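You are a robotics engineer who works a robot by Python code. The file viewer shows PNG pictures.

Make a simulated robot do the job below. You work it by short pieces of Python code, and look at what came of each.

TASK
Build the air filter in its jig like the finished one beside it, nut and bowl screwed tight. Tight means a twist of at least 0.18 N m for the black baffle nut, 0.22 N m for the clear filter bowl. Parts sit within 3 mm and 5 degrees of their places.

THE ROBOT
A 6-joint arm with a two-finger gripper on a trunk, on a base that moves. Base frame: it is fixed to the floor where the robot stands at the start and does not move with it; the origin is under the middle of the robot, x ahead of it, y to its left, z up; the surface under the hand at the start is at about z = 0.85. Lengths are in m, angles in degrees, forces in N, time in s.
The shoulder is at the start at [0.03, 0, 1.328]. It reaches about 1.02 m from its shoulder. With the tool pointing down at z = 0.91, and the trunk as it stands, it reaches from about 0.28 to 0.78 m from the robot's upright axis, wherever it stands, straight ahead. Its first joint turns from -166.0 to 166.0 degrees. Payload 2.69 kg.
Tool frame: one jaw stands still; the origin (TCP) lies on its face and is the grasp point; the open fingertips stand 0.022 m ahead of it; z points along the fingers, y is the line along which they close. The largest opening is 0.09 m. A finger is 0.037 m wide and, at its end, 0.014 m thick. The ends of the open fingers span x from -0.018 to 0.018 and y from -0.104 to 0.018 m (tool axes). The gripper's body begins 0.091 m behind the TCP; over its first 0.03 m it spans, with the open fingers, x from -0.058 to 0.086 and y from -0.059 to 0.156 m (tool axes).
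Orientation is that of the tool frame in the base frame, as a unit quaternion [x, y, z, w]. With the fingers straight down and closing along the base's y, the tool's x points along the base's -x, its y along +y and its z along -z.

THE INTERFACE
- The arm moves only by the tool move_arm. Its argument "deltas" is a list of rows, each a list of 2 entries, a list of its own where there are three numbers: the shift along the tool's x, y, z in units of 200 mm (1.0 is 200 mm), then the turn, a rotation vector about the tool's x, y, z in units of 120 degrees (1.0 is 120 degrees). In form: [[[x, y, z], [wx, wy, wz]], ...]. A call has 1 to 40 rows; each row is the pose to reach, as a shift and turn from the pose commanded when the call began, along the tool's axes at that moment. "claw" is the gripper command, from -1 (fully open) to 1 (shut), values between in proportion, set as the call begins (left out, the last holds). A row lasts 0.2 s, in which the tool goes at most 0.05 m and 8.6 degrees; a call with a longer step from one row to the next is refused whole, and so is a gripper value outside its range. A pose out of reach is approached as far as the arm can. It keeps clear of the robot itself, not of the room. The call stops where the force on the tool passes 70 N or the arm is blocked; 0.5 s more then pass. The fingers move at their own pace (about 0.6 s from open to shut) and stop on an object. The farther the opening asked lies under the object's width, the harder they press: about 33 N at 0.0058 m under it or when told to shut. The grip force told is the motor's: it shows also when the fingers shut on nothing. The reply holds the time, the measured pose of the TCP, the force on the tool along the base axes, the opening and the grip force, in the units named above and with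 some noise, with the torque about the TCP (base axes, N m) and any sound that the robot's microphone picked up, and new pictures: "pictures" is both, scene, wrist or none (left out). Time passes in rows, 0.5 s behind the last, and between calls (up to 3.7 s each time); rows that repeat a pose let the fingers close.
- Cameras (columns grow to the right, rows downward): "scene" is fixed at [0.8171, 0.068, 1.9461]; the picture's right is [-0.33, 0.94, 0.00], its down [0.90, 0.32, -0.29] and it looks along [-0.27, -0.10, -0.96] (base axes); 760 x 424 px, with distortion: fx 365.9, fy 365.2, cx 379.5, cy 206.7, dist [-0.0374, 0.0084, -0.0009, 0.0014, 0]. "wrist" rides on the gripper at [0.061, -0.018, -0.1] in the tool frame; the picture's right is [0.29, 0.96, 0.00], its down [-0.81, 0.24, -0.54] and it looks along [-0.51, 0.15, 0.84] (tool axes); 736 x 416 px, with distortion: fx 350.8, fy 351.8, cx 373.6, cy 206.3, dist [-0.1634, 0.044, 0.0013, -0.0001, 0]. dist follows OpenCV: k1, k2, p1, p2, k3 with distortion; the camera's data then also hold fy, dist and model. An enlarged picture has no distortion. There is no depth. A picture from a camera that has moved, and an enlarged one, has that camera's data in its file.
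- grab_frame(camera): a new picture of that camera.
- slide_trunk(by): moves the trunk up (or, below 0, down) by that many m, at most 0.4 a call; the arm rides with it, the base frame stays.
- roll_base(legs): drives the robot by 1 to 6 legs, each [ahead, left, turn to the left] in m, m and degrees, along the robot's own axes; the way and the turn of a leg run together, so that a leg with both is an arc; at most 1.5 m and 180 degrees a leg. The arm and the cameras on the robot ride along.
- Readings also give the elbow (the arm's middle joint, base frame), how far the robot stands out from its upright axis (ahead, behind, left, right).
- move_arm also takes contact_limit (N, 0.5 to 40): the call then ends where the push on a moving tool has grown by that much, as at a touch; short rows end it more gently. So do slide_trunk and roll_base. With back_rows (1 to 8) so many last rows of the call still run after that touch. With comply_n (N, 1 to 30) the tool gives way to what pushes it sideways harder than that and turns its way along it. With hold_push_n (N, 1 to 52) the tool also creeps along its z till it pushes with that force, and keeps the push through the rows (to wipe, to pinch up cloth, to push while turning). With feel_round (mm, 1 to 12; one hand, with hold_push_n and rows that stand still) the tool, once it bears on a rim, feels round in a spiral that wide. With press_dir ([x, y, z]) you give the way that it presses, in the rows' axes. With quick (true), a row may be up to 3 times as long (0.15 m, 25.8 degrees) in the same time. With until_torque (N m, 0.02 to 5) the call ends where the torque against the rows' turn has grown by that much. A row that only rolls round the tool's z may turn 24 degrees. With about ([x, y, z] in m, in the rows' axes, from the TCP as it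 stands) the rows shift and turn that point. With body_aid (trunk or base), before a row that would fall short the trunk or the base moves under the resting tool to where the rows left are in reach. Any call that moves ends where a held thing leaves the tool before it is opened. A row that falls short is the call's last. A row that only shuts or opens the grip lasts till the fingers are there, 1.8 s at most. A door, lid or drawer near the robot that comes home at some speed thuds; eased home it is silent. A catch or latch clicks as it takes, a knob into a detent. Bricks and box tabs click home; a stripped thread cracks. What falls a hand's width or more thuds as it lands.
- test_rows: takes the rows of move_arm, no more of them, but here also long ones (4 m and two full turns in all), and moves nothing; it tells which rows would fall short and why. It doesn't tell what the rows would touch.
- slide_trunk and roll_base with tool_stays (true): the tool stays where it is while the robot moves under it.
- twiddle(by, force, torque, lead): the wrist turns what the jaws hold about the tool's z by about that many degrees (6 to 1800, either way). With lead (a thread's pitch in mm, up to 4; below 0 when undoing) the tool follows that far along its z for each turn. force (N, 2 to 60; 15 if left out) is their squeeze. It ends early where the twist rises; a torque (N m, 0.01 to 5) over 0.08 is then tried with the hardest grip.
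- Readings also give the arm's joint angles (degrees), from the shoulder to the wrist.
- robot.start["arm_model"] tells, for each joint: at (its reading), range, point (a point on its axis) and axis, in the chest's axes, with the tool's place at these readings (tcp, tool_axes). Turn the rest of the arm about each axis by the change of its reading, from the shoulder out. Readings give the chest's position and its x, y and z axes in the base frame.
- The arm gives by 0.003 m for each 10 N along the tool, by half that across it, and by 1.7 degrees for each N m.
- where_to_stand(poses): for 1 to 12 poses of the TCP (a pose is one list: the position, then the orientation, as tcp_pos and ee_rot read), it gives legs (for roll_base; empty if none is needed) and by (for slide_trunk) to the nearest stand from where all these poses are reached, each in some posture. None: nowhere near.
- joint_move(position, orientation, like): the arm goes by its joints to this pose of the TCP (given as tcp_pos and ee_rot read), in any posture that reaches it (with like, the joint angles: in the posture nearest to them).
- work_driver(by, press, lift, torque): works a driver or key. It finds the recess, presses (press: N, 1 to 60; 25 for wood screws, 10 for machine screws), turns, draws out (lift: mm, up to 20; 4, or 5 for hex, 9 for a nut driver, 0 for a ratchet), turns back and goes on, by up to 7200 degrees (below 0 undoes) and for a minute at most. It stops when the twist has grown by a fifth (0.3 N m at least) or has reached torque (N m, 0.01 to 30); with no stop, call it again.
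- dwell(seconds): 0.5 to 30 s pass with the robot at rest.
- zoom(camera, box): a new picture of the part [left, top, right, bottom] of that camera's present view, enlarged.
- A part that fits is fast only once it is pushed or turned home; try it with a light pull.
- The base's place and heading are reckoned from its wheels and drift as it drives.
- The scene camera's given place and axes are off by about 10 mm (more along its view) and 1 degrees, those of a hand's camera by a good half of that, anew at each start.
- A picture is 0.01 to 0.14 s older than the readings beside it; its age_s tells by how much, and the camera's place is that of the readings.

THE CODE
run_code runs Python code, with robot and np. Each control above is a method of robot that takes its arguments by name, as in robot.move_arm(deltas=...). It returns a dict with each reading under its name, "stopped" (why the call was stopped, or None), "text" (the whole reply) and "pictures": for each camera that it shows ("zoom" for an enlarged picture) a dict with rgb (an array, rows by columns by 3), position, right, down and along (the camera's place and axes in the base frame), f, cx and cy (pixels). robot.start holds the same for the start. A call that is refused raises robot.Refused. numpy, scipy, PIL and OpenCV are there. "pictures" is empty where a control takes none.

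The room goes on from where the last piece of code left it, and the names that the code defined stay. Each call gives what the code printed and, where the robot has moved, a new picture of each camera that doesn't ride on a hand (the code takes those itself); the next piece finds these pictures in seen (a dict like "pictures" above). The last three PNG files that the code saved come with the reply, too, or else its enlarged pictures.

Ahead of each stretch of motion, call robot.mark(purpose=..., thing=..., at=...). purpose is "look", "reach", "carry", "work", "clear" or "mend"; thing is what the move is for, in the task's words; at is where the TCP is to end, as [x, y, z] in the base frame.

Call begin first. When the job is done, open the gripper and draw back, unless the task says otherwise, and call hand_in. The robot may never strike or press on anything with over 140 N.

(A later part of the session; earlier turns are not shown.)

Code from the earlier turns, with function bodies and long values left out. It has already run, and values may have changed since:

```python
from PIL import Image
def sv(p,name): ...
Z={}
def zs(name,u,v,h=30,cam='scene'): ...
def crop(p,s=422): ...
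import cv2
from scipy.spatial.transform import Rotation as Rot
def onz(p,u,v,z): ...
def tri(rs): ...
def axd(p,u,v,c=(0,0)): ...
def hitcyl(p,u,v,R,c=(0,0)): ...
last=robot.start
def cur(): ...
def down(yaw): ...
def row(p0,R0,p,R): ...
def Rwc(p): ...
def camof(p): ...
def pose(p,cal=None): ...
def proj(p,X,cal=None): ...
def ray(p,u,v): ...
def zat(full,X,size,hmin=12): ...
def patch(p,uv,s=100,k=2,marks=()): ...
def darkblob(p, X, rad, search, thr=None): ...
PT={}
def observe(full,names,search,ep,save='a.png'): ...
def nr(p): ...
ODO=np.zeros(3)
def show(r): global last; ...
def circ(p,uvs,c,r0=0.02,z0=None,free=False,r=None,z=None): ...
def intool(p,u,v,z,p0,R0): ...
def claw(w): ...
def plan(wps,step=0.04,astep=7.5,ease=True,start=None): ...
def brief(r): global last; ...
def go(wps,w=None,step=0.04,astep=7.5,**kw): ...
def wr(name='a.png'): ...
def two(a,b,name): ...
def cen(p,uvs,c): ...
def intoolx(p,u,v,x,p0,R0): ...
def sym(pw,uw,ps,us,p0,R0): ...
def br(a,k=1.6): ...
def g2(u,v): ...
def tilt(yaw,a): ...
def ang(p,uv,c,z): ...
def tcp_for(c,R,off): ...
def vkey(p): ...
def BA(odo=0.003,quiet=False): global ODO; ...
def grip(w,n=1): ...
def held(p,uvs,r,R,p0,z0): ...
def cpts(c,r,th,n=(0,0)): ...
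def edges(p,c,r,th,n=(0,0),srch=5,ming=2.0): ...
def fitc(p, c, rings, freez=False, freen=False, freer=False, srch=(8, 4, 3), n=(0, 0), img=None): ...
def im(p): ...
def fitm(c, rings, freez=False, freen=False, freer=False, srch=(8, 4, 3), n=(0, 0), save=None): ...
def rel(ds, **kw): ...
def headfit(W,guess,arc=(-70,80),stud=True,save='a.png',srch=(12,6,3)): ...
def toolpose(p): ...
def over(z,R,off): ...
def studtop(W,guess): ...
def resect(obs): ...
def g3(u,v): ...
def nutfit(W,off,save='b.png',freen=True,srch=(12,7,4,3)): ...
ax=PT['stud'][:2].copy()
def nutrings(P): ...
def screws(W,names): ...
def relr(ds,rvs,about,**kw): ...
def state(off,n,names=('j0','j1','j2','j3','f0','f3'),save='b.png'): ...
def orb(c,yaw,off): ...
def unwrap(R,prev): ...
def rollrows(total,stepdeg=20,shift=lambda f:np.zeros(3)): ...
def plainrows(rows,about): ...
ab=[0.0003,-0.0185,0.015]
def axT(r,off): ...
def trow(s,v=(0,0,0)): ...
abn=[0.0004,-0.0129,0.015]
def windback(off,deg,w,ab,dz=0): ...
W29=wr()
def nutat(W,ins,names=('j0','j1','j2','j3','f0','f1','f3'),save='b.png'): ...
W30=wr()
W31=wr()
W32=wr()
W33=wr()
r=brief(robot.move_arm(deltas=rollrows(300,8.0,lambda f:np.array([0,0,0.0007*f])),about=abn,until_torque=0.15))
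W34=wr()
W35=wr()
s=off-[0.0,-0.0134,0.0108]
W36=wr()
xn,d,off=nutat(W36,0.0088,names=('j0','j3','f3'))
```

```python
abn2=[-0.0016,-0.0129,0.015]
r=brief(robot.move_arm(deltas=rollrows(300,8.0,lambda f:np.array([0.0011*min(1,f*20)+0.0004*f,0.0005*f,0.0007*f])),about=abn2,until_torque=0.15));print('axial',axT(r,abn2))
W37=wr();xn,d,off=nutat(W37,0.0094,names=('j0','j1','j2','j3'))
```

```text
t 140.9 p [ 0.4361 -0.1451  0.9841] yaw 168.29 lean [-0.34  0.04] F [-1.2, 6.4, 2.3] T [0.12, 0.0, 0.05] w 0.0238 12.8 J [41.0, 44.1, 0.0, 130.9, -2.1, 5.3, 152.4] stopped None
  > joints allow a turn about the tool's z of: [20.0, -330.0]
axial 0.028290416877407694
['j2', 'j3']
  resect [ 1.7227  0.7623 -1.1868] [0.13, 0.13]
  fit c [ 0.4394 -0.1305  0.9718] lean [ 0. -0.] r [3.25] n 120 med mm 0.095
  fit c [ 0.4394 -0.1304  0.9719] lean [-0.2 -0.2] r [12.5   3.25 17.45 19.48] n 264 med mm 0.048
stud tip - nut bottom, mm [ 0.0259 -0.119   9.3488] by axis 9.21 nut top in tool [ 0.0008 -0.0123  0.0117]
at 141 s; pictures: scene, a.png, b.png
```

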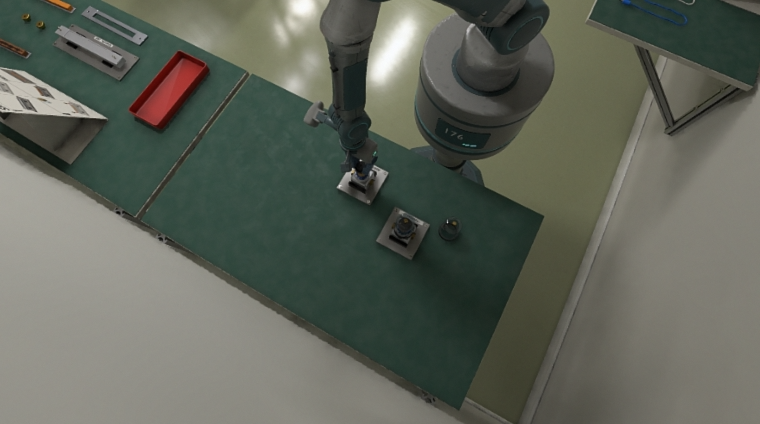

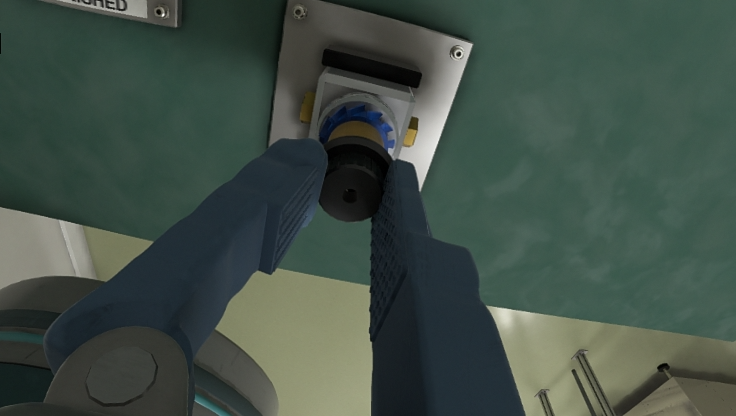

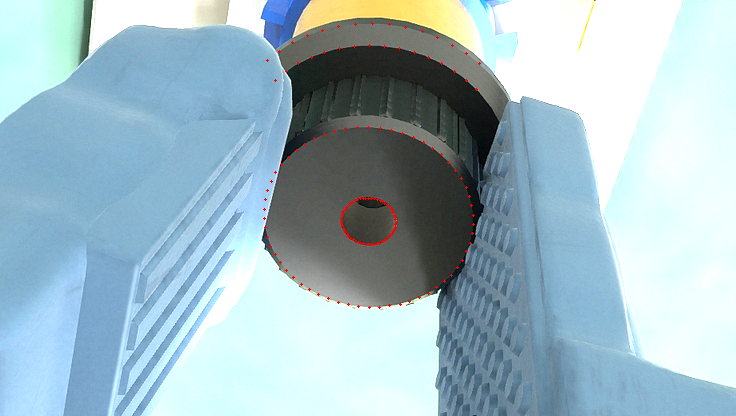

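```python
fc=np.mean([PT[k] for k in ['f0','f1','f2','f3']],0);print(fc,PT['dF'])
P=Z['w1fin'];g=onz(P,397,256,0.973)
x=fitm(g,[(P,0,0.00325,-180,180)],srch=(3,2));uv1=proj(P,x[:3])
xd=fitm(onz(P,454,327.5,PT['dF'][2]),[(P,0,0.0035,-180,180)],srch=(2,1.5),freer=True)
q_,e=axd(P,*uv1,PT['dF'][:2]);q2,e2=axd(P,454,327.5,PT['dF'][:2]);print(q_,e,q2,e2,'insertion',(PT['stud'][2]-(PT['dF'][2]+q_[2]-q2[2])+0.0165)*1000)
P=Z['wfin'];c_=Rot.from_rotvec([0,0,ODO[2]]).apply(PT['dF'])+[ODO[0],ODO[1],0]
q_,e=axd(P,430,310.5,c_[:2]);q2,e2=axd(P,474.5,380,c_[:2]);print('insertion',(PT['stud'][2]-(PT['dF'][2]+q_[2]-q2[2])+0.0165)*1000)
```

```text
[0.5571 0.0415 0.8637] [0.5572 0.0414 0.9997]
  fit c [0.5566 0.0411 0.973 ] lean [-0. -0.] r [3.25] n 120 med mm 0.001
  fit c [0.5575 0.0426 0.9997] lean [-0.  0.] r [3.97] n 64 med mm 0.032
[0.5569 0.0416 0.9726] 0.0003339041386039533 [0.5568 0.0416 0.9997] 0.0003632136740500458 insertion 9.864902763596792
insertion 9.9587338303017
at 141 s; pictures: none, as the robot has not moved
```

```python
windback([0.0003,-0.0120],305,0.037,ab)
W38=wr();xn,d,off=nutat(W38,0.0095,names=('j0','j3','f3'))
assert np.abs(d[:2]).max()<0.0006
s=off-[-0.0005,-0.0134,0.0108];print(s)
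brief(robot.move_arm(deltas=[trow(s*[1,0.8,1]),trow(s),trow(s)],claw=claw(0.0215)))
W39=wr();xn,d,off=nutat(W39,0.0095,names=('j0','j3','f3'))
Ft=cur()[1].inv().apply(last['force']);print(Ft)
assert abs(off[0])<0.003 and np.linalg.norm(last['force'])<8
abn2=[float(off[0])+0.0002,-0.0129,0.015];k=np.array([Ft[0]*0.00022,0,0])
r=brief(robot.move_arm(deltas=rollrows(310,8.0,lambda f:k*min(1,f*20)+np.array([0.0004*f,0.0007*f,0.0007*f])),about=abn2,until_torque=0.14));print('axial',axT(r,abn2))
W40=wr();xn,d,off=nutat(W40,0.0099,names=('j0','j1','j2','j3'))
```

```text
t 150.3 p [ 0.4224 -0.1445  0.9828] yaw 113.16 lean [-0.48 -0.1 ] F [0.5, -0.1, -0.7] T [0.01, 0.01, 0.02] w 0.0374 0.1 J [42.0, 43.8, 0.0, 133.0, -7.0, 3.5, -148.6] stopped None
  > joints allow a turn about the tool's z of: [330.0, -30.0]
['j0', 'f3']
  resect [ 1.1767 -0.5006  0.1216] [0.02, 0.06]
  fit c [ 0.4389 -0.1314  0.973 ] lean [ 0. -0.] r [3.25] n 115 med mm 0.106
  fit c [ 0.439  -0.1315  0.9733] lean [-0.1  0.2] r [12.5   3.25 17.45 19.48] n 283 med mm 0.034
stud tip - nut bottom, mm [-0.0431 -0.1696  9.195 ] by axis 8.89 nut top in tool [-0.0022 -0.0192  0.0105]
[-0.0017 -0.0058 -0.0003]
t 151.5 p [ 0.4273 -0.1391  0.9827] yaw 113.16 lean [-0.48 -0.1 ] F [2.8, -0.6, 2.8] T [-0.04, 0.05, -0.01] w 0.0259 19.1 J [41.2, 43.7, 0.0, 132.7, -6.3, 3.8, -148.5] stopped None
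  > joints allow a turn about the tool's z of: [330.0, -30.0]
['j0', 'f3']
  resect [ 0.9137 -1.6766  0.4922] [0.08, 0.26]
  fit c [ 0.4385 -0.1328  0.9734] lean [ 0. -0.] r [3.25] n 120 med mm 0.103
  fit c [ 0.4385 -0.1328  0.9734] lean [-0.2 -0. ] r [12.5   3.25 17.45 19.48] n 278 med mm 0.036
stud tip - nut bottom, mm [ 0.1829 -0.1369  9.4653] by axis 9.08 nut top in tool [-0.0018 -0.0129  0.0115]
[ 1.6481 -2.315  -2.8221]
t 159.9 p [ 0.4362 -0.1449  0.9827] yaw 162.98 lean [-0.19  0.26] F [2.1, 4.0, 4.1] T [-0.01, -0.06, -0.05] w 0.0234 13.1 J [41.2, 44.0, 0.0, 131.1, 1.3, 5.0, 153.9] stopped None
  > joints allow a turn about the tool's z of: [20.0, -330.0]
axial -0.031780427194754504
['j2', 'j3']
  resect [ 1.2775 -1.3121 -0.7659] [0.13, 0.13]
  fit c [ 0.4391 -0.1325  0.9717] lean [ 0. -0.] r [3.25] n 120 med mm 0.096
  fit c [ 0.4391 -0.1325  0.9716] lean [-0.2 -0.2] r [12.5   3.25 17.45 19.48] n 250 med mm 0.058
stud tip - nut bottom, mm [-0.0499 -0.1733 10.0105] by axis 9.97 nut top in tool [-0.0005 -0.0123  0.0124]
at 160 s; pictures: scene, a.png, b.png
```

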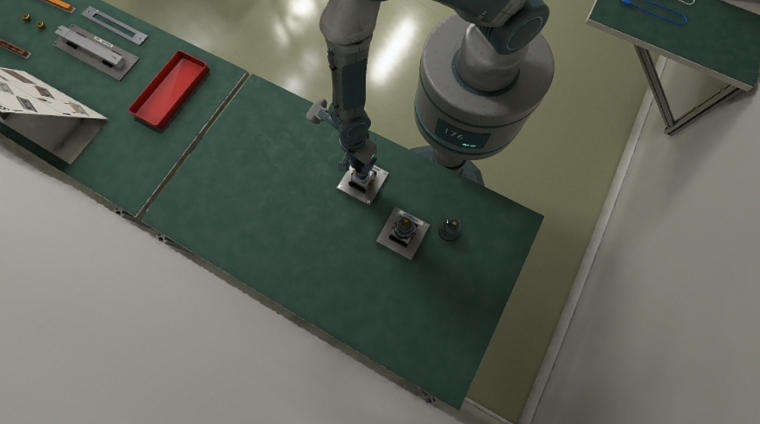

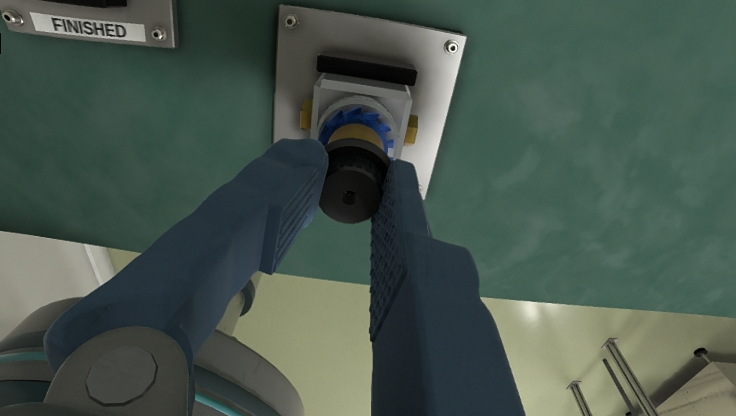

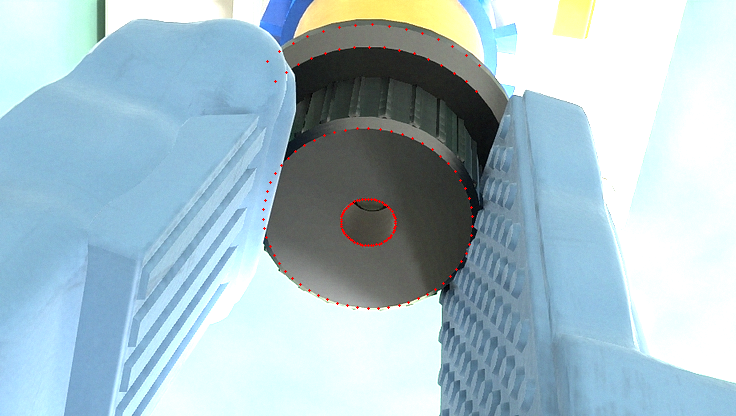

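```python
windback([-0.0002,-0.0122],180,0.037,ab,dz=-0.0004)
W41=wr();xn,d,off=nutat(W41,0.010,names=('j0','j1','j2','j3','f0'))
assert np.abs(d[:2]).max()<0.0006
s=off-[-0.0003,-0.0130,0.0106];print(s)
brief(robot.move_arm(deltas=[trow(s*[1,0.8,1]),trow(s),trow(s)],claw=claw(0.0205)))
W42=wr();xn,d,off=nutat(W42,0.010,names=('j0','j1','j2','j3','f0'))
Ft=cur()[1].inv().apply(last['force']);print(Ft)
assert abs(off[0])<0.003 and np.linalg.norm(last['force'])<9
abn2=[float(off[0])+0.0002,-0.0128,0.015];k=np.array([Ft[0]*0.0002,0,0])
r=brief(robot.move_arm(deltas=rollrows(180,4.7,lambda f:k*min(1,f*20)+np.array([0.0,0.0003*f,0.0004*f])),about=abn2,until_torque=0.15));print('axial',axT(r,abn2))
W43=wr();xn,d,off=nutat(W43,0.0102,names=('j0','j1','j2','j3'))
```

```text
t 166.3 p [ 0.444  -0.1157  0.9844] yaw -16.68 lean [-0.37 -0.18] F [-0.6, -0.3, -0.8] T [0.0, 0.0, 0.02] w 0.0367 0.1 J [36.7, 43.6, 0.0, 133.2, -6.2, 3.2, -14.3] stopped None
  > joints allow a turn about the tool's z of: [200.0, -160.0]
['j0', 'j1', 'f0']
  resect [-0.2852 -0.7965 -1.7396] [0.01, 0.05, 0.12]
  fit c [ 0.4374 -0.132   0.9706] lean [-0.  0.] r [3.25] n 114 med mm 0.087
  fit c [ 0.4372 -0.1319  0.9711] lean [-0.3  0.3] r [12.5   3.25 17.45 19.48] n 245 med mm 0.032
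stud tip - nut bottom, mm [ 0.2224 -0.0429  9.5118] by axis 10.07 nut top in tool [ 0.0021 -0.0178  0.0118]
[ 0.0024 -0.0048  0.0012]
t 167.0 p [ 0.4423 -0.1212  0.9818] yaw -16.68 lean [-0.02 -0.11] F [6.3, -2.6, 2.0] T [0.16, -0.1, 0.06] w 0.0238 21.5 J [37.6, 43.7, 0.0, 133.2, -4.1, 2.8, -17.2] stopped None
  > joints allow a turn about the tool's z of: [200.0, -160.0]
['j0', 'j1', 'f0']
  resect [-0.4823 -0.0212 -0.5744] [0.05, 0.03, 0.24]
  fit c [ 0.4373 -0.1316  0.9718] lean [-0.  0.] r [3.25] n 117 med mm 0.046
  fit c [ 0.437  -0.1315  0.9724] lean [-0.3 -0.1] r [12.5   3.25 17.45 19.48] n 237 med mm 0.032
stud tip - nut bottom, mm [0.2804 0.1871 9.43  ] by axis 10.0 nut top in tool [ 0.0021 -0.0123  0.0106]
[-6.7818 -0.6861 -1.9967]
t 174.4 p [ 0.4395 -0.1451  0.9818] yaw -164.37 lean [0. 0.] F [2.8, 2.2, 1.1] T [-0.01, 0.0, -0.11] w 0.0238 21.4 J [40.7, 44.2, 0.0, 130.8, -1.0, 4.9, 124.3] stopped stopped in row 33: the torque grew by the amount asked; the commanded pose is now the measured one
  > joints allow a turn about the tool's z of: [50.0, -300.0]
  > stopped in row 33: the torque grew by the amount asked; the commanded pose is now the measured one
axial -0.07098972183729418
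['j1', 'j3']
  resect [-0.5505 -0.5819 -0.1302] [0.06, 0.06]
  fit c [ 0.4373 -0.1318  0.9721] lean [0. 0.] r [3.25] n 118 med mm 0.074
  fit c [ 0.4372 -0.1319  0.972 ] lean [-0.2  0.2] r [12.5   3.25 17.45 19.48] n 255 med mm 0.047
stud tip - nut bottom, mm [-0.0401  0.0647 10.2693] by axis 10.21 nut top in tool [ 0.0025 -0.0122  0.0113]
at 174 s; pictures: scene, a.png, b.png
```

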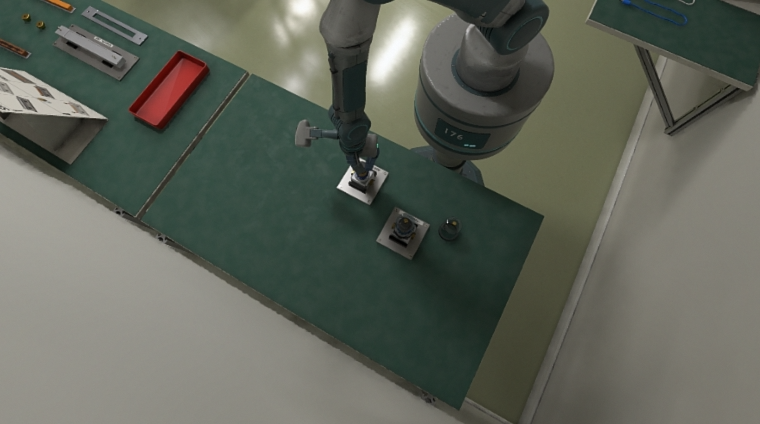

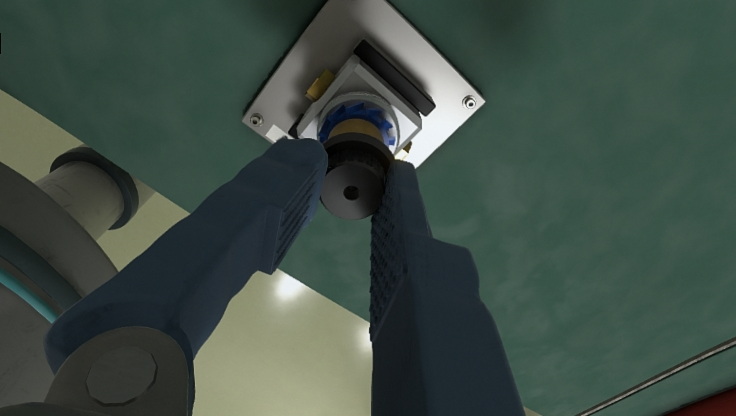

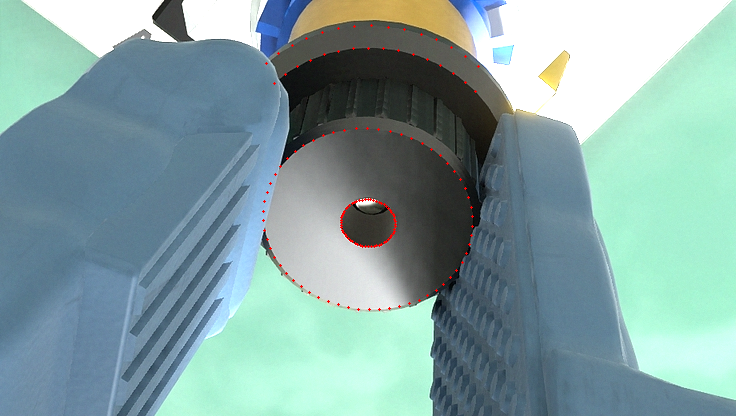

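```python
abn2=[0.0023,-0.0123,0.015]
tot=0
for i in range(10):
    st_=3.0
    r=robot.move_arm(deltas=[trow([0,0,0],[0,0,st_/2]),trow([0,0,0],[0,0,st_])],about=abn2,claw=claw(0.017));brief(r);tot+=st_
    T=axT(r,abn2);print('== turned',tot,'axial',round(T,3))
    if T>0.21 or r['stopped']: break
W44=wr();xn,d,off=nutat(W44,0.0102,names=('j0','j1','j2','j3'))
```

```text
t 175.1 p [ 0.4391 -0.145   0.9818] yaw -166.33 lean [-0.1  -0.13] F [0.6, 2.0, 2.0] T [-0.11, -0.07, 0.36] w 0.0234 32.5 J [40.6, 44.2, 0.0, 130.9, -1.8, 4.7, 127.0] stopped None
  > joints allow a turn about the tool's z of: [50.0, -300.0]
== turned 3.0 axial 0.369
['j1', 'j3']
  resect [ 0.7974  0.5563 -0.2596] [0.23, 0.23]
  fit c [ 0.4384 -0.1307  0.9719] lean [0. 0.] r [3.25] n 116 med mm 0.082
  fit c [ 0.4384 -0.1307  0.9718] lean [-0.3  0.2] r [12.5   3.25 17.45 19.48] n 252 med mm 0.044
stud tip - nut bottom, mm [ 0.1357  0.0471 10.3493] by axis 9.99 nut top in tool [ 0.0025 -0.0121  0.0113]
at 175 s; pictures: scene, a.png, b.png
```

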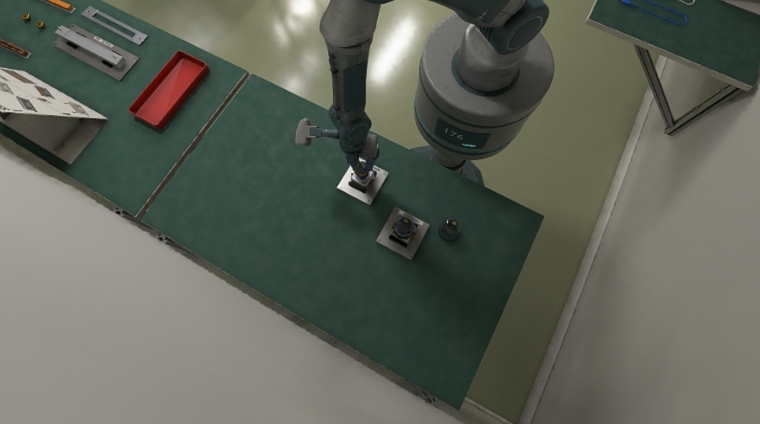

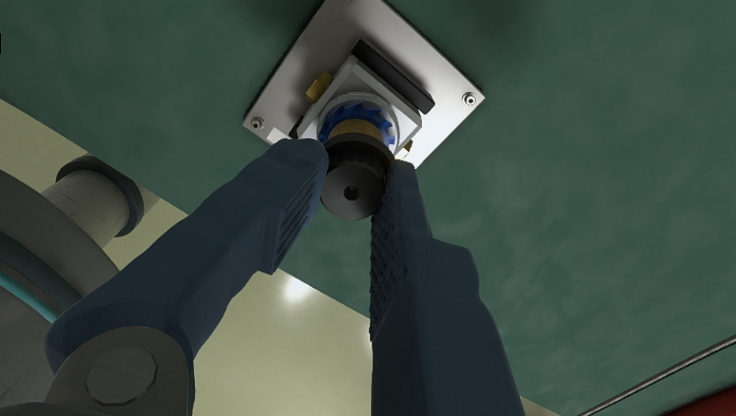

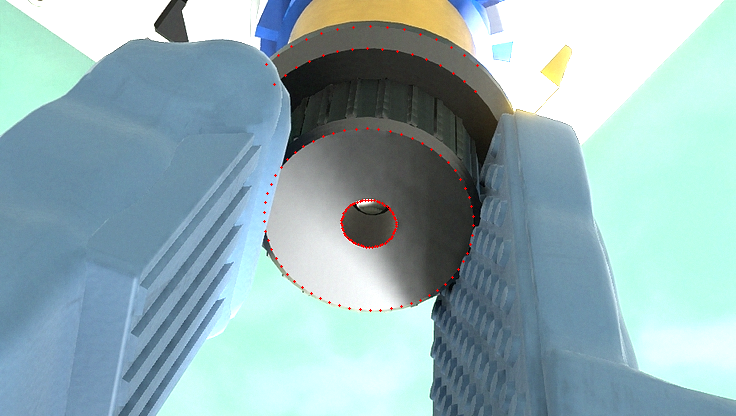

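```python
p0,R0=cur();yv=R0.apply([0,1,0])
robot.mark(purpose='clear',thing='black baffle nut',at=list(p0+yv*0.004+[0,0,0.06]))
rel([np.zeros(3),yv*0.003+[0,0,0.004],yv*0.004+[0,0,0.022],yv*0.004+[0,0,0.048],yv*0.004+[0,0,0.06]],w=0.070)
W45=wr('c.png');Z['w45']=zat(W45,np.r_[ax,0.945],0.08)
robot.mark(purpose='reach',thing='clear filter bowl',at=[0.521,0.195,0.915])
brief(robot.roll_base(legs=[[-0.03,0.06,0]]))
W46=wr();S=robot.grab_frame(camera='scene')['pictures']['scene']
Pb=zat(S,PT['dB']-[0,0,0.04],0.11);I=im(Pb);cv2.drawMarker(I,tuple(int(k) for k in proj(Pb,PT['dB']).round()),(255,0,0),cv2.MARKER_CROSS,9,1)
two(Z['w45'],dict(rgb=I),'b.png')
o46=screws(W46,['j0','j1','j2','j3']);print([o_[0] for o_ in o46]);t46=resect(o46) if len(o46)>1 else None
```

```text
t 177.1 p [ 0.4408 -0.149   1.0428] yaw -167.37 lean [-0.1  -0.13] F [-0.5, -0.6, 0.2] T [-0.02, 0.0, -0.04] w 0.0696 0.0 J [41.0, 34.9, 0.0, 132.2, -0.6, 12.8, 126.5] stopped None
  > joints allow a turn about the tool's z of: [40.0, -300.0]
t 178.7 p [ 0.4134 -0.0887  1.0426] yaw -167.37 lean [-0.1  -0.13] F [-0.1, 0.3, -0.1] T [0.0, 0.0, -0.01] w 0.0696 0.0 J [41.0, 34.9, 0.0, 132.1, -0.7, 12.8, 126.5] stopped None
['j0', 'j1', 'j3']
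  resect [ 0.6717  0.6946 -0.5798] [0.12, 0.19, 0.28]
at 179 s; pictures: scene, c.png, a.png, b.png
```

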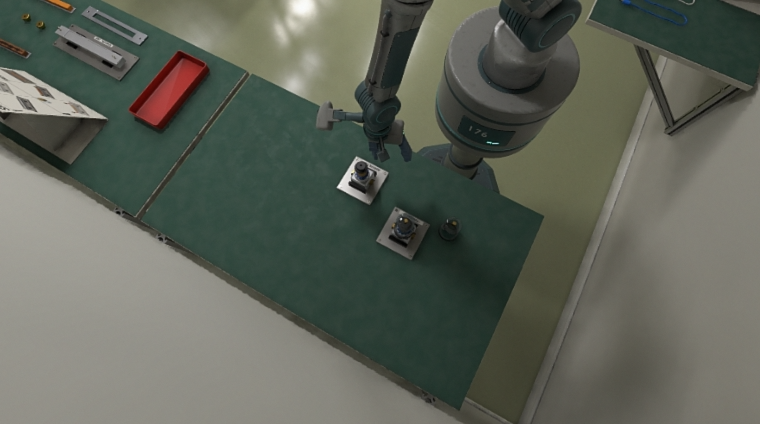

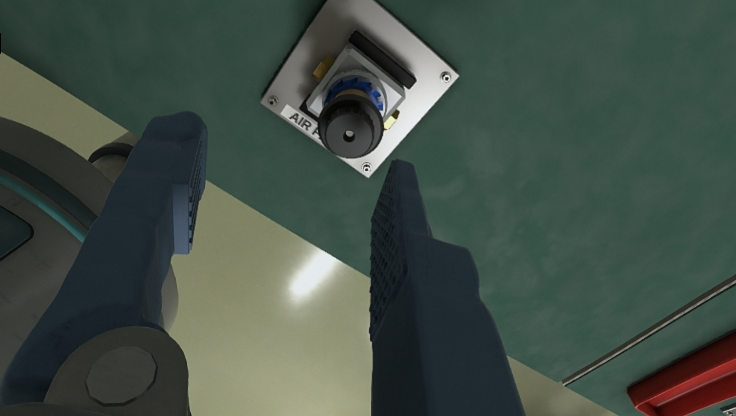

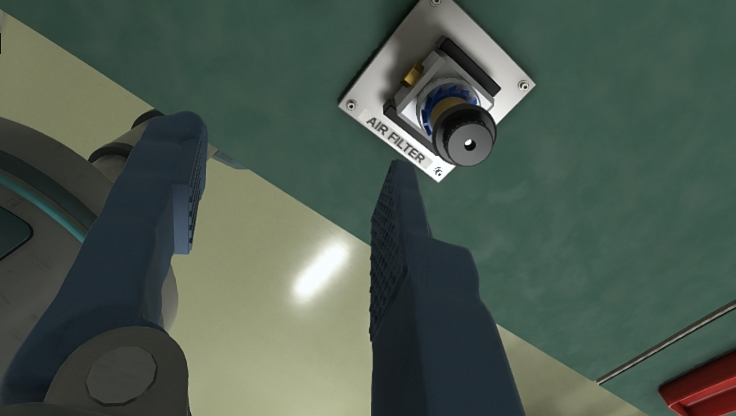

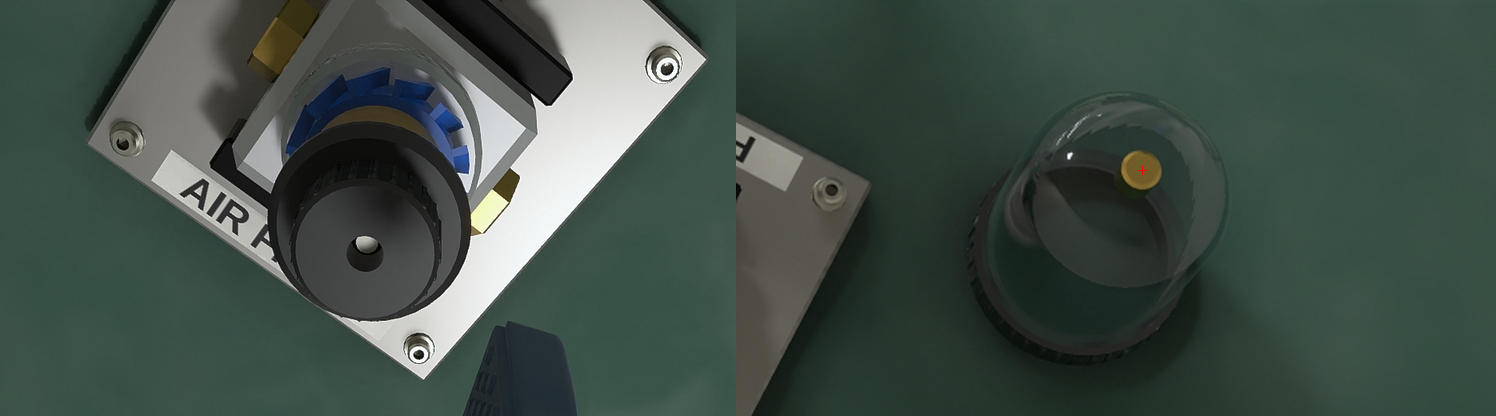

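```python
Rw=down(-30);cw=PT['dB']+[0.0005,0.0005,0]
pw=tcp_for(cw,Rw,[0,-0.031,-0.0345]);print(pw)
go([([0.485,0.10,1.036],down(-65)),(pw+[-0.006,-0.015,0.09],down(-35)),(pw+[0,0,0.058],Rw)],step=0.03,astep=8)
W47=wr();Z['w47']=zat(W47,cw-[0,0,0.04],0.11);Z['w47d']=zat(W47,cw-[0,0,0.003],0.025)
a=dict(rgb=br(Z['w47']['rgb'],1.8));two(a,Z['w47d'],'b.png')
Image.fromarray(br(patch(Z['w1bowl'],(345,190),200,2.2),2.0)).save('c.png')
```

```text
[0.5226 0.1968 0.915 ]
t 183.5 p [0.5231 0.1964 0.9729] yaw -30.02 lean [ 0.22 -0.06] F [0.5, -0.6, -0.2] T [-0.01, 0.0, 0.0] w 0.0696 0.1 J [-4.2, 46.2, 0.0, 127.7, -0.4, 5.8, 34.1] stopped None
  > joints allow a turn about the tool's z of: [140.0, -210.0]
at 184 s; pictures: scene, a.png, b.png, c.png
```

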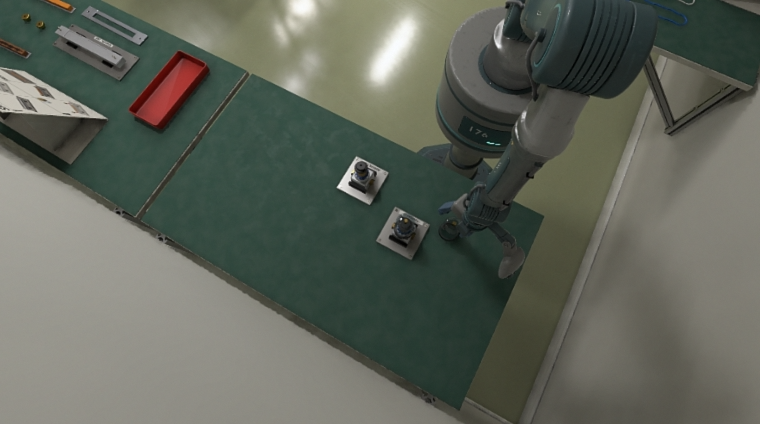

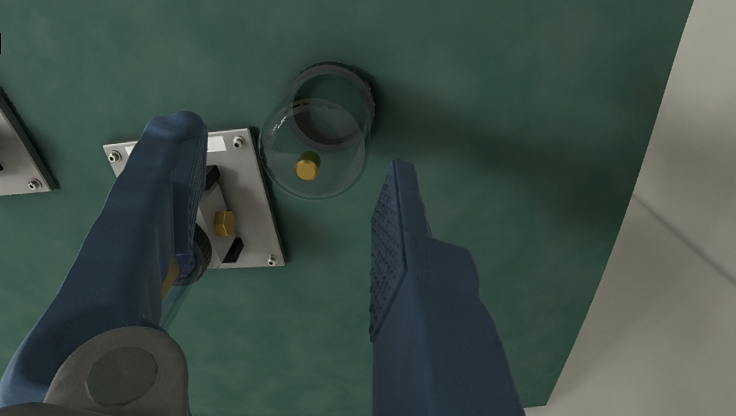

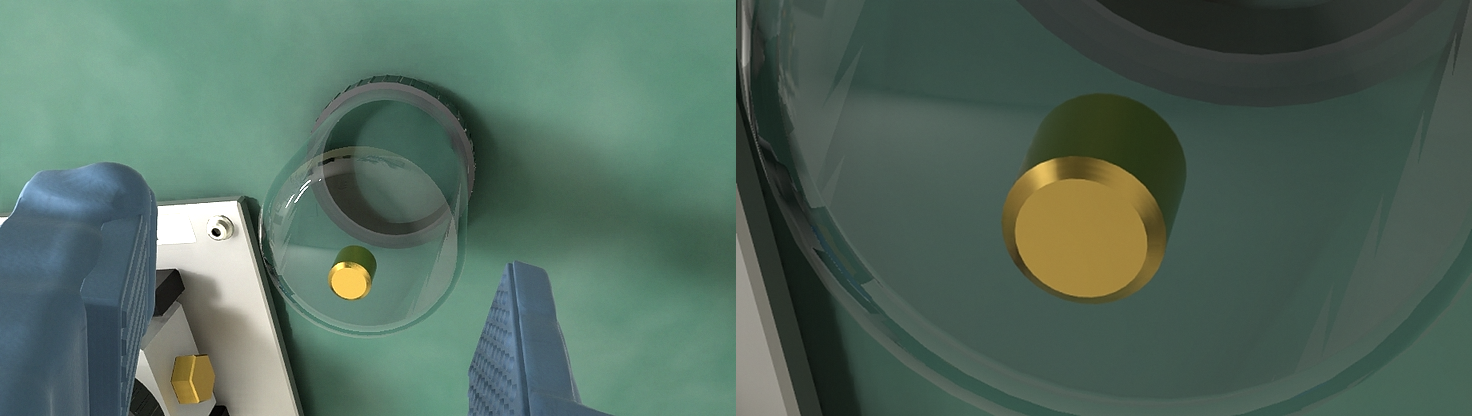

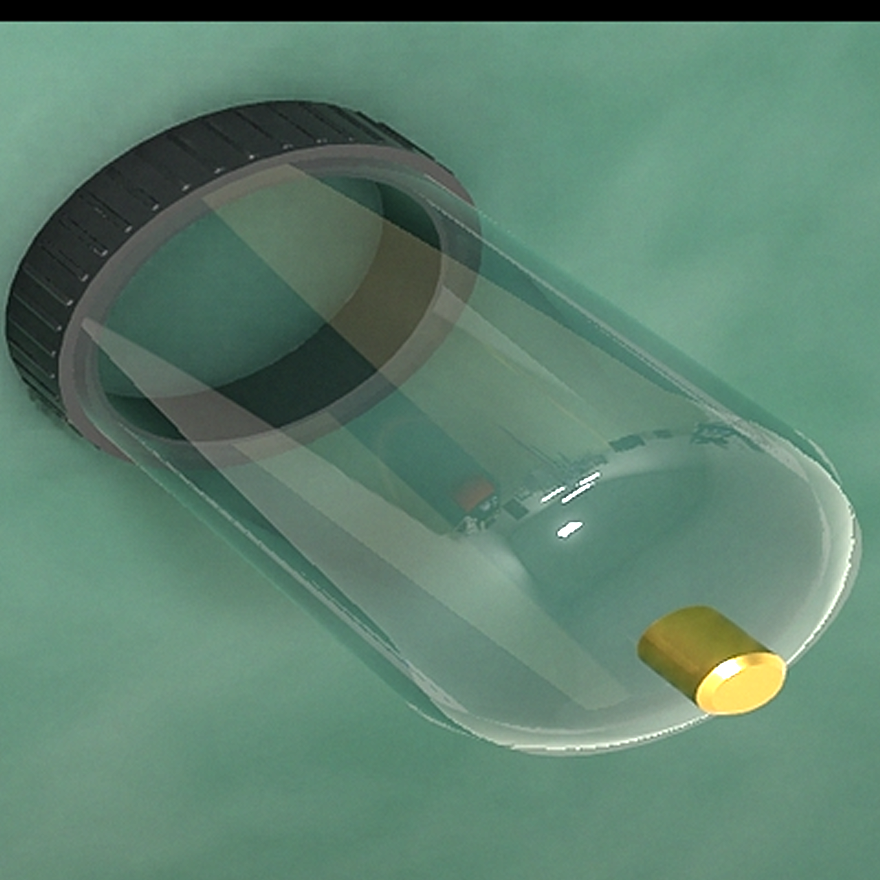

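```python
P=Z['w1bowl']
def g4(x,y): return (345+(x-440)/2.2,190+(y-440)/2.2)
for xy in [(140,470),(270,583),(400,697),(440,724),(490,218),(650,327),(810,438),(842,480)]:
    q_,e=axd(P,*g4(*xy),PT['dB'][:2]);print(xy,round(q_[2],4),round(e*1000,2))
P=Z['w47d'];xd=fitm(onz(P,1081-736,238,0.9495),[(P,0,0.004,-180,180)],freer=True,srch=(8,4))
Pr=zat(W47,cw-[0,0,0.088],0.07);Pr=dict(Pr);Pr['rgb']=br(Pr['rgb'],1.8)
xr=fitm(xd[:3]-[0,0,0.0865],[(Pr,0,0.0227,-180,180)],freer=True,srch=(8,5,3),save='a.png')
print(circ(Z['w47'],[(331,140),(388,98),(455,170),(398,235)],xd[:3],z0=0.863))
o47=screws(W47,['f0','f1','f2','j2']);t47=resect(o47);print(PT['dB']+t47)
pp,RR=toolpose(W47);print(RR.inv().apply(xd[:3]-pp),RR.inv().apply(xr[:3]-pp),RR.inv().apply(PT['dB']+t47-pp))
print(fitm(PT['dB'],[(Z['bowl'],0,0.004,-180,180)],freer=True,srch=(2,1.5))[5])
```

```text
(140, 470) 0.873 26.94
(270, 583) 0.9008 26.71
(400, 697) 0.9261 26.6
(440, 724) 0.9324 25.84
(490, 218) 0.8748 27.5
(650, 327) 0.9032 27.58
(810, 438) 0.9289 27.46
(842, 480) 0.9358 25.61
  fit c [0.5074 0.1685 0.9495] lean [-0. -0.] r [3.99] n 116 med mm 0.001
  fit c [0.5073 0.1686 0.863 ] lean [-0.  0.] r [23.41] n 115 med mm 0.006
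(array([0.023 , 0.8628, 0.5074, 0.1685]), 0.98)
  resect [ 1.0057 -0.8593 -1.418 ] [0.03, 0.13, 0.27, 0.11]
[0.5076 0.1686 0.9481]
[ 0.0002 -0.0324  0.0234] [ 0.0005 -0.0325  0.1099] [ 0.     -0.0322  0.0248]
  fit c [0.5064 0.1694 0.9495] lean [0. 0.] r [4.03] n 70 med mm 0.012
0.004028317114574067
at 184 s; pictures: a.png
```

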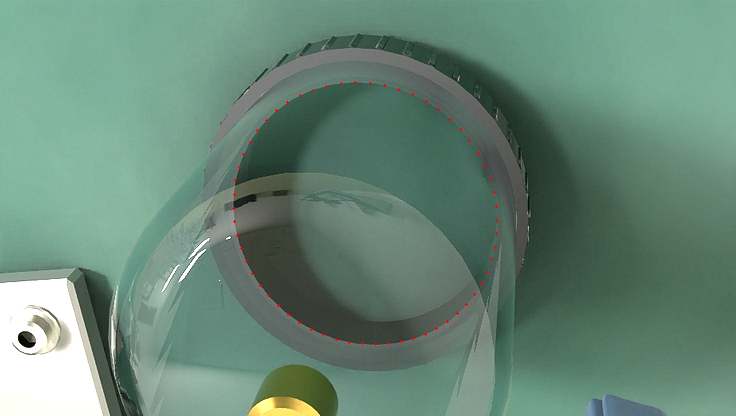

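```python
b_t=np.array([0.0001,-0.0323,0.0238]);d=RR.apply(b_t-[0,-0.0305,-0.0305]);yv=RR.apply([0,1,0]);print(d)
rel([[d[0]*0.8,d[1]*0.8,-0.008],[d[0],d[1],-0.024],[d[0],d[1],-0.040],d-yv*0.001+[0,0,0.004],d-yv*0.0028])
grip(0.0525)
def bowlat(W,off,n=(0,0),save='b.png'):
    pp,RR=toolpose(W);g=pp+RR.apply(off);Pd=zat(W,g,0.03)
    a=np.asarray(Pd['rgb']).astype(int)
    x=fitm(g,[(Pd,0,0.004,-180,180)],n=n,srch=(5,)) if False else None
    # brass face: template search for the disc
    gimg=cv2.GaussianBlur((a[...,0]-a[...,2]).astype(np.float32),(0,0),1)
    th=np.linspace(0,2*np.pi,60,endpoint=False);u0=proj(Pd,g);best=None
    K=np.zeros((161,161),np.float32);cv2.fillPoly(K,[np.round(proj(Pd,cpts(g,0.0048,th))-u0+80).astype(np.int32)],1)
    R_=cv2.filter2D(np.minimum(gimg,np.percentile(gimg,98.5)),-1,K);y,x=np.unravel_index(R_.argmax(),R_.shape)
    g=onz(Pd,x,y+3,g[2])
    x=fitm(g,[(Pd,0,0.004,-180,180),(Pd,-0.001,0.005,-180,180)],srch=(6,4,3))
    Pr=dict(zat(W,x[:3]-[0,0,0.0865],0.07));Pr['rgb']=br(Pr['rgb'],1.5)
    x2=fitm(x[:3]-0.0865*np.array([n[0],n[1],1]),[(Pr,0,0.0234,-180,180)],srch=(10,6,3))
    n=(x[:2]-x2[:2])/0.0865
    x=fitm(x[:3],[(Pd,0,0.004,-180,180),(Pr,-0.0865,0.0234,-180,180)],freez=True,freen=True,n=n,srch=(3,2),save=save)
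    print('drain in tool',RR.inv().apply(x[:3]-pp));return x,RR.inv().apply(x[:3]-pp)
W48=wr();xw,offw=bowlat(W48,[0,-0.027,-0.0305])
```

```text
[-0.0008 -0.0015 -0.0543]
t 184.9 p [0.5209 0.1924 0.9192] yaw -30.02 lean [0.14 0.08] F [0.2, 0.9, -0.4] T [0.03, 0.05, 0.0] w 0.0696 0.1 J [-3.6, 54.4, 0.0, 125.1, -1.5, 0.2, 34.7] stopped None
  > joints allow a turn about the tool's z of: [220.0, -310.0]
t 185.7 p [0.52   0.1909 0.9204] yaw -29.91 lean [-0.11  0.03] F [0.7, -2.6, 2.9] T [-0.19, -0.02, 0.02] w 0.0542 9.5 J [-3.6, 54.2, 0.0, 125.1, -1.7, 0.5, 34.8] stopped None
  > mean force: [-0.11, -0.38, 0.85]
  > joints allow a turn about the tool's z of: [220.0, -310.0]
  fit c [0.5058 0.1684 0.9502] lean [ 0. -0.] r [4. 5.] n 224 med mm 0.06
  fit c [0.506  0.1682 0.8637] lean [ 0. -0.] r [23.4] n 115 med mm 0.151
  fit c [0.5066 0.1679 0.9492] lean [ 0.2 -0. ] r [ 4.  23.4] n 240 med mm 0.003
drain in tool [-0.0002 -0.0265 -0.0295]
at 186 s; pictures: scene, a.png, b.png
```

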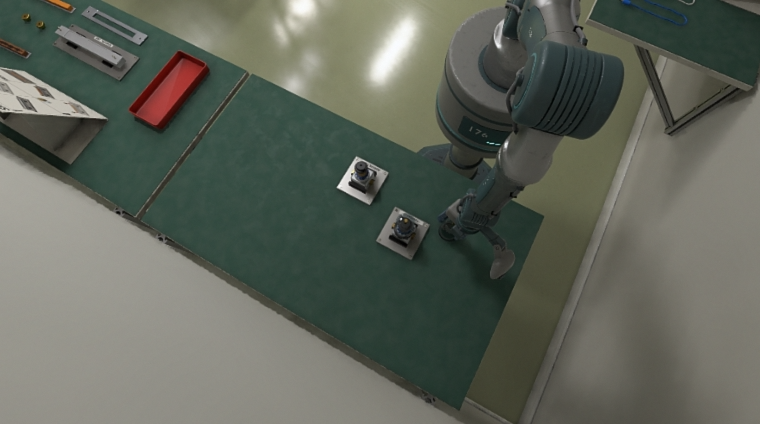

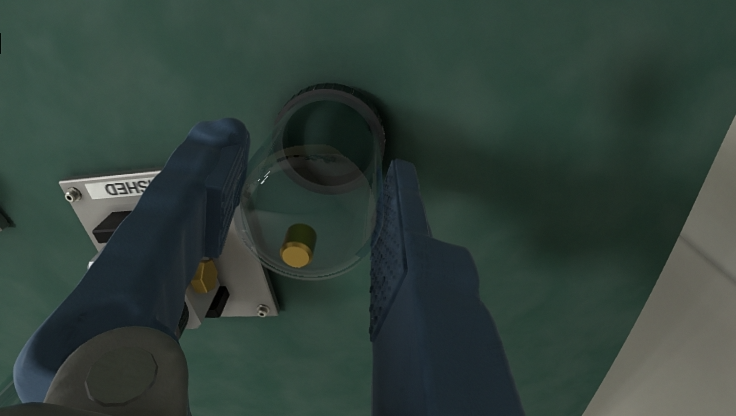

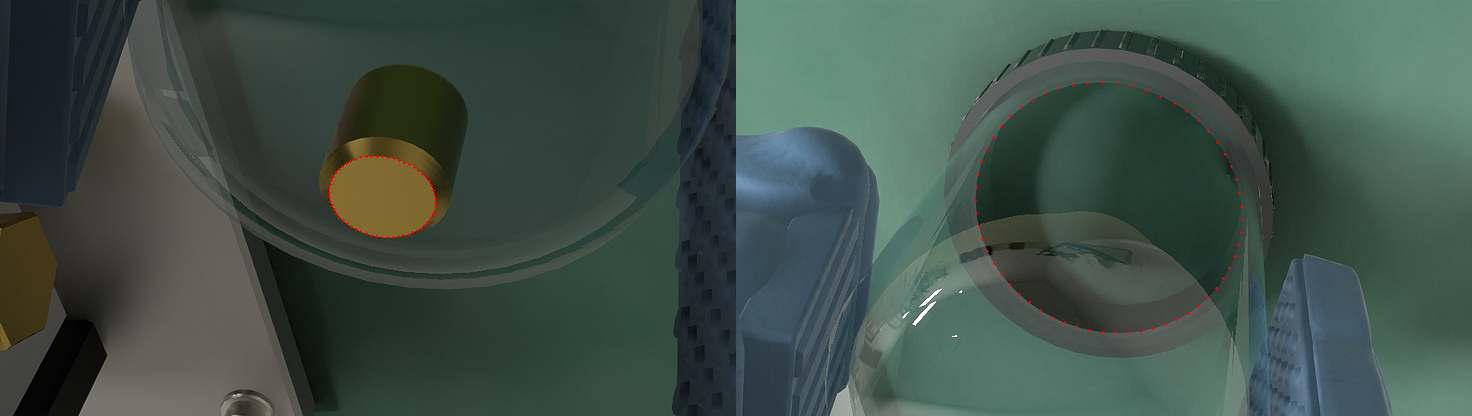

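```python
p0,R0=cur();ax=PT['stud'][:2]+[0.0008,0.0]
Rs=down(102)
pf=over(0.986+0.1005,Rs,offw);print(pf)
robot.mark(purpose='carry',thing='clear filter bowl',at=list(over(1.004,Rs,offw)))
def at(c,yaw): R=down(yaw);return (tcp_for(c,R,offw),R)
c0=xw[:3]
wps=[(p0+[0,0,0.03],R0),at(c0+[-0.008,-0.02,0.115],-12),at([0.475,0.05,1.118],30),at([ax[0]+0.006,ax[1]+0.03,1.116],88),at(np.r_[ax,1.103],100),(pf,Rs)]
go(wps,step=0.028,astep=8,w=0.0495)
W49=wr();xw,offw=bowlat(W49,offw)
o49=screws(W49,['j0','j1','j2','j3','f0','f3']);print([o_[0] for o_ in o49]);t49=resect(o49)
print('axis - mouth',(PT['stud']+t49-(xw[:3]-0.1005*np.array([xw[3],xw[4],1])))*1000)
```

```text
[ 0.4127 -0.1369  1.057 ]
t 190.8 p [ 0.4131 -0.1371  1.0541] yaw 101.93 lean [ 0.34 -0.13] F [0.9, 0.0, -0.6] T [0.01, -0.02, 0.01] w 0.0533 19.9 J [46.0, 34.8, 0.0, 127.0, 0.2, 17.8, -148.6] stopped None
  > joints allow a turn about the tool's z of: [320.0, -20.0]
  fit c [ 0.4379 -0.1294  1.0865] lean [-0.  0.] r [4. 5.] n 232 med mm 0.021
  fit c [ 0.4384 -0.1299  1.    ] lean [-0.  0.] r [23.4] n 107 med mm 0.043
  fit c [ 0.4379 -0.1294  1.0866] lean [-0.3  0.3] r [ 4.  23.4] n 213 med mm 0.008
drain in tool [-0.0002 -0.0263 -0.0295]
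['j0', 'j1', 'j2', 'f3']
  resect [ 1.55   -1.8082  0.4706] [0.08, 0.09, 0.02, 0.21]
axis - mouth [  0.8723  -3.1293 -19.6955]
at 191 s; pictures: scene, a.png, b.png
```

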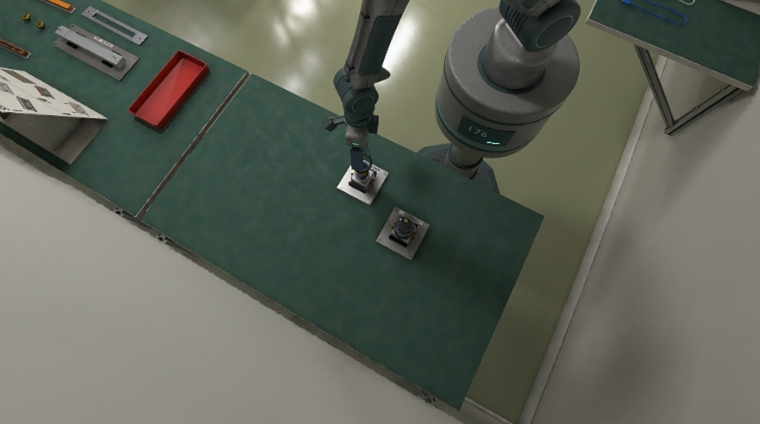

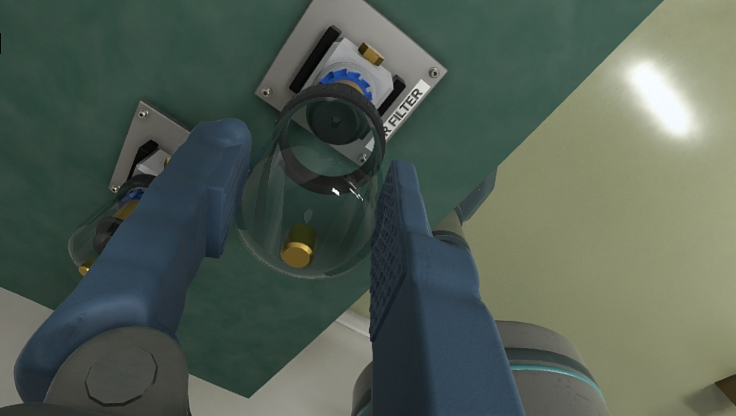

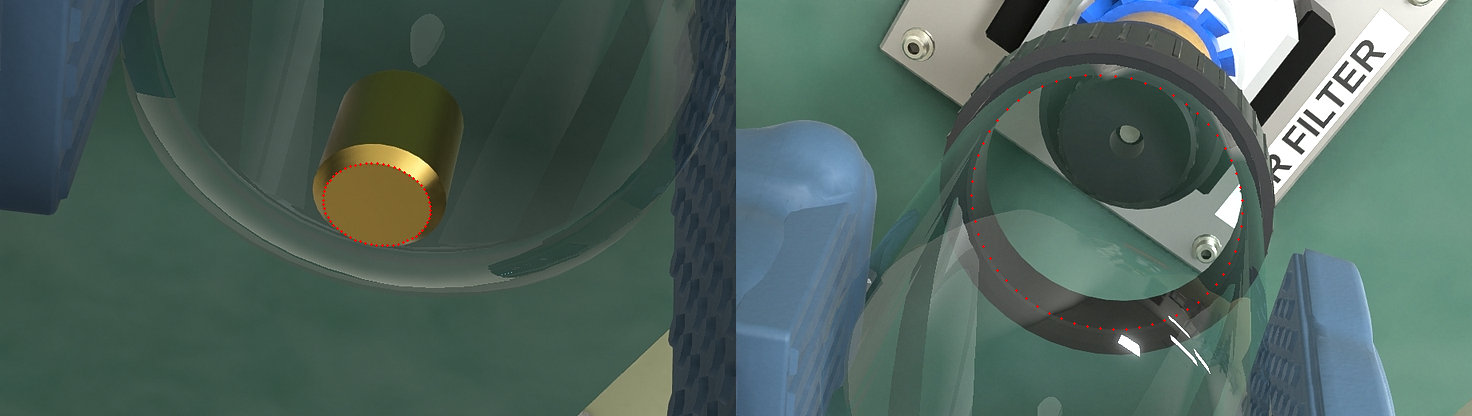

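```python
dx,dy=0.0009,-0.0031
rel([[dx*0.8,dy*0.8,-0.005],[dx,dy,-0.015],[dx,dy,-0.028],[dx,dy,-0.041],[dx,dy,-0.053],[dx,dy,-0.063],[dx,dy,-0.069]])
def bowlstate(names=('j0','j1','j2','j3','f0','f3'),off=None,n=None):
    global xw,offw
    W=wr();xw,offw=bowlat(W,offw if off is None else off,xw[3:5] if n is None else n)
    o_=screws(W,names);print([k[0] for k in o_]);t=resect(o_)
    d=PT['stud']+t-[0,0,0.0535]-(xw[:3]-0.1005*np.array([xw[3],xw[4],1]))
    print('head top - mouth',d*1000,'to go, mm',round((xw[2]-t[2]-PT['dF'][2])*1000,2));return W,d
W50,d=bowlstate(('j0','j3','f3'))
```

```text
t 192.5 p [ 0.4135 -0.1384  0.9866] yaw 101.77 lean [0.32 0.03] F [0.2, -0.2, -0.5] T [0.0, -0.05, 0.02] w 0.0533 19.8 J [46.0, 44.9, 0.0, 124.9, 0.5, 9.8, -148.9] stopped None
  > joints allow a turn about the tool's z of: [320.0, -20.0]
  fit c [ 0.4392 -0.1301  1.016 ] lean [-0.  0.] r [4. 5.] n 234 med mm 0.016
  fit c [ 0.4397 -0.1303  0.9295] lean [ 0. -0.] r [23.4] n 72 med mm 0.051
  fit c [ 0.4392 -0.1301  1.016 ] lean [-0.3  0.2] r [ 4.  23.4] n 193 med mm 0.019
drain in tool [-0.0002 -0.0263 -0.0296]
['j0', 'f3']
  resect [ 2.0681 -1.1658 -0.8494] [0.06, 0.21]
head top - mouth [ 0.078  -1.9621 -3.9904] to go, mm 17.22
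at 193 s; pictures: scene, a.png, b.png
```

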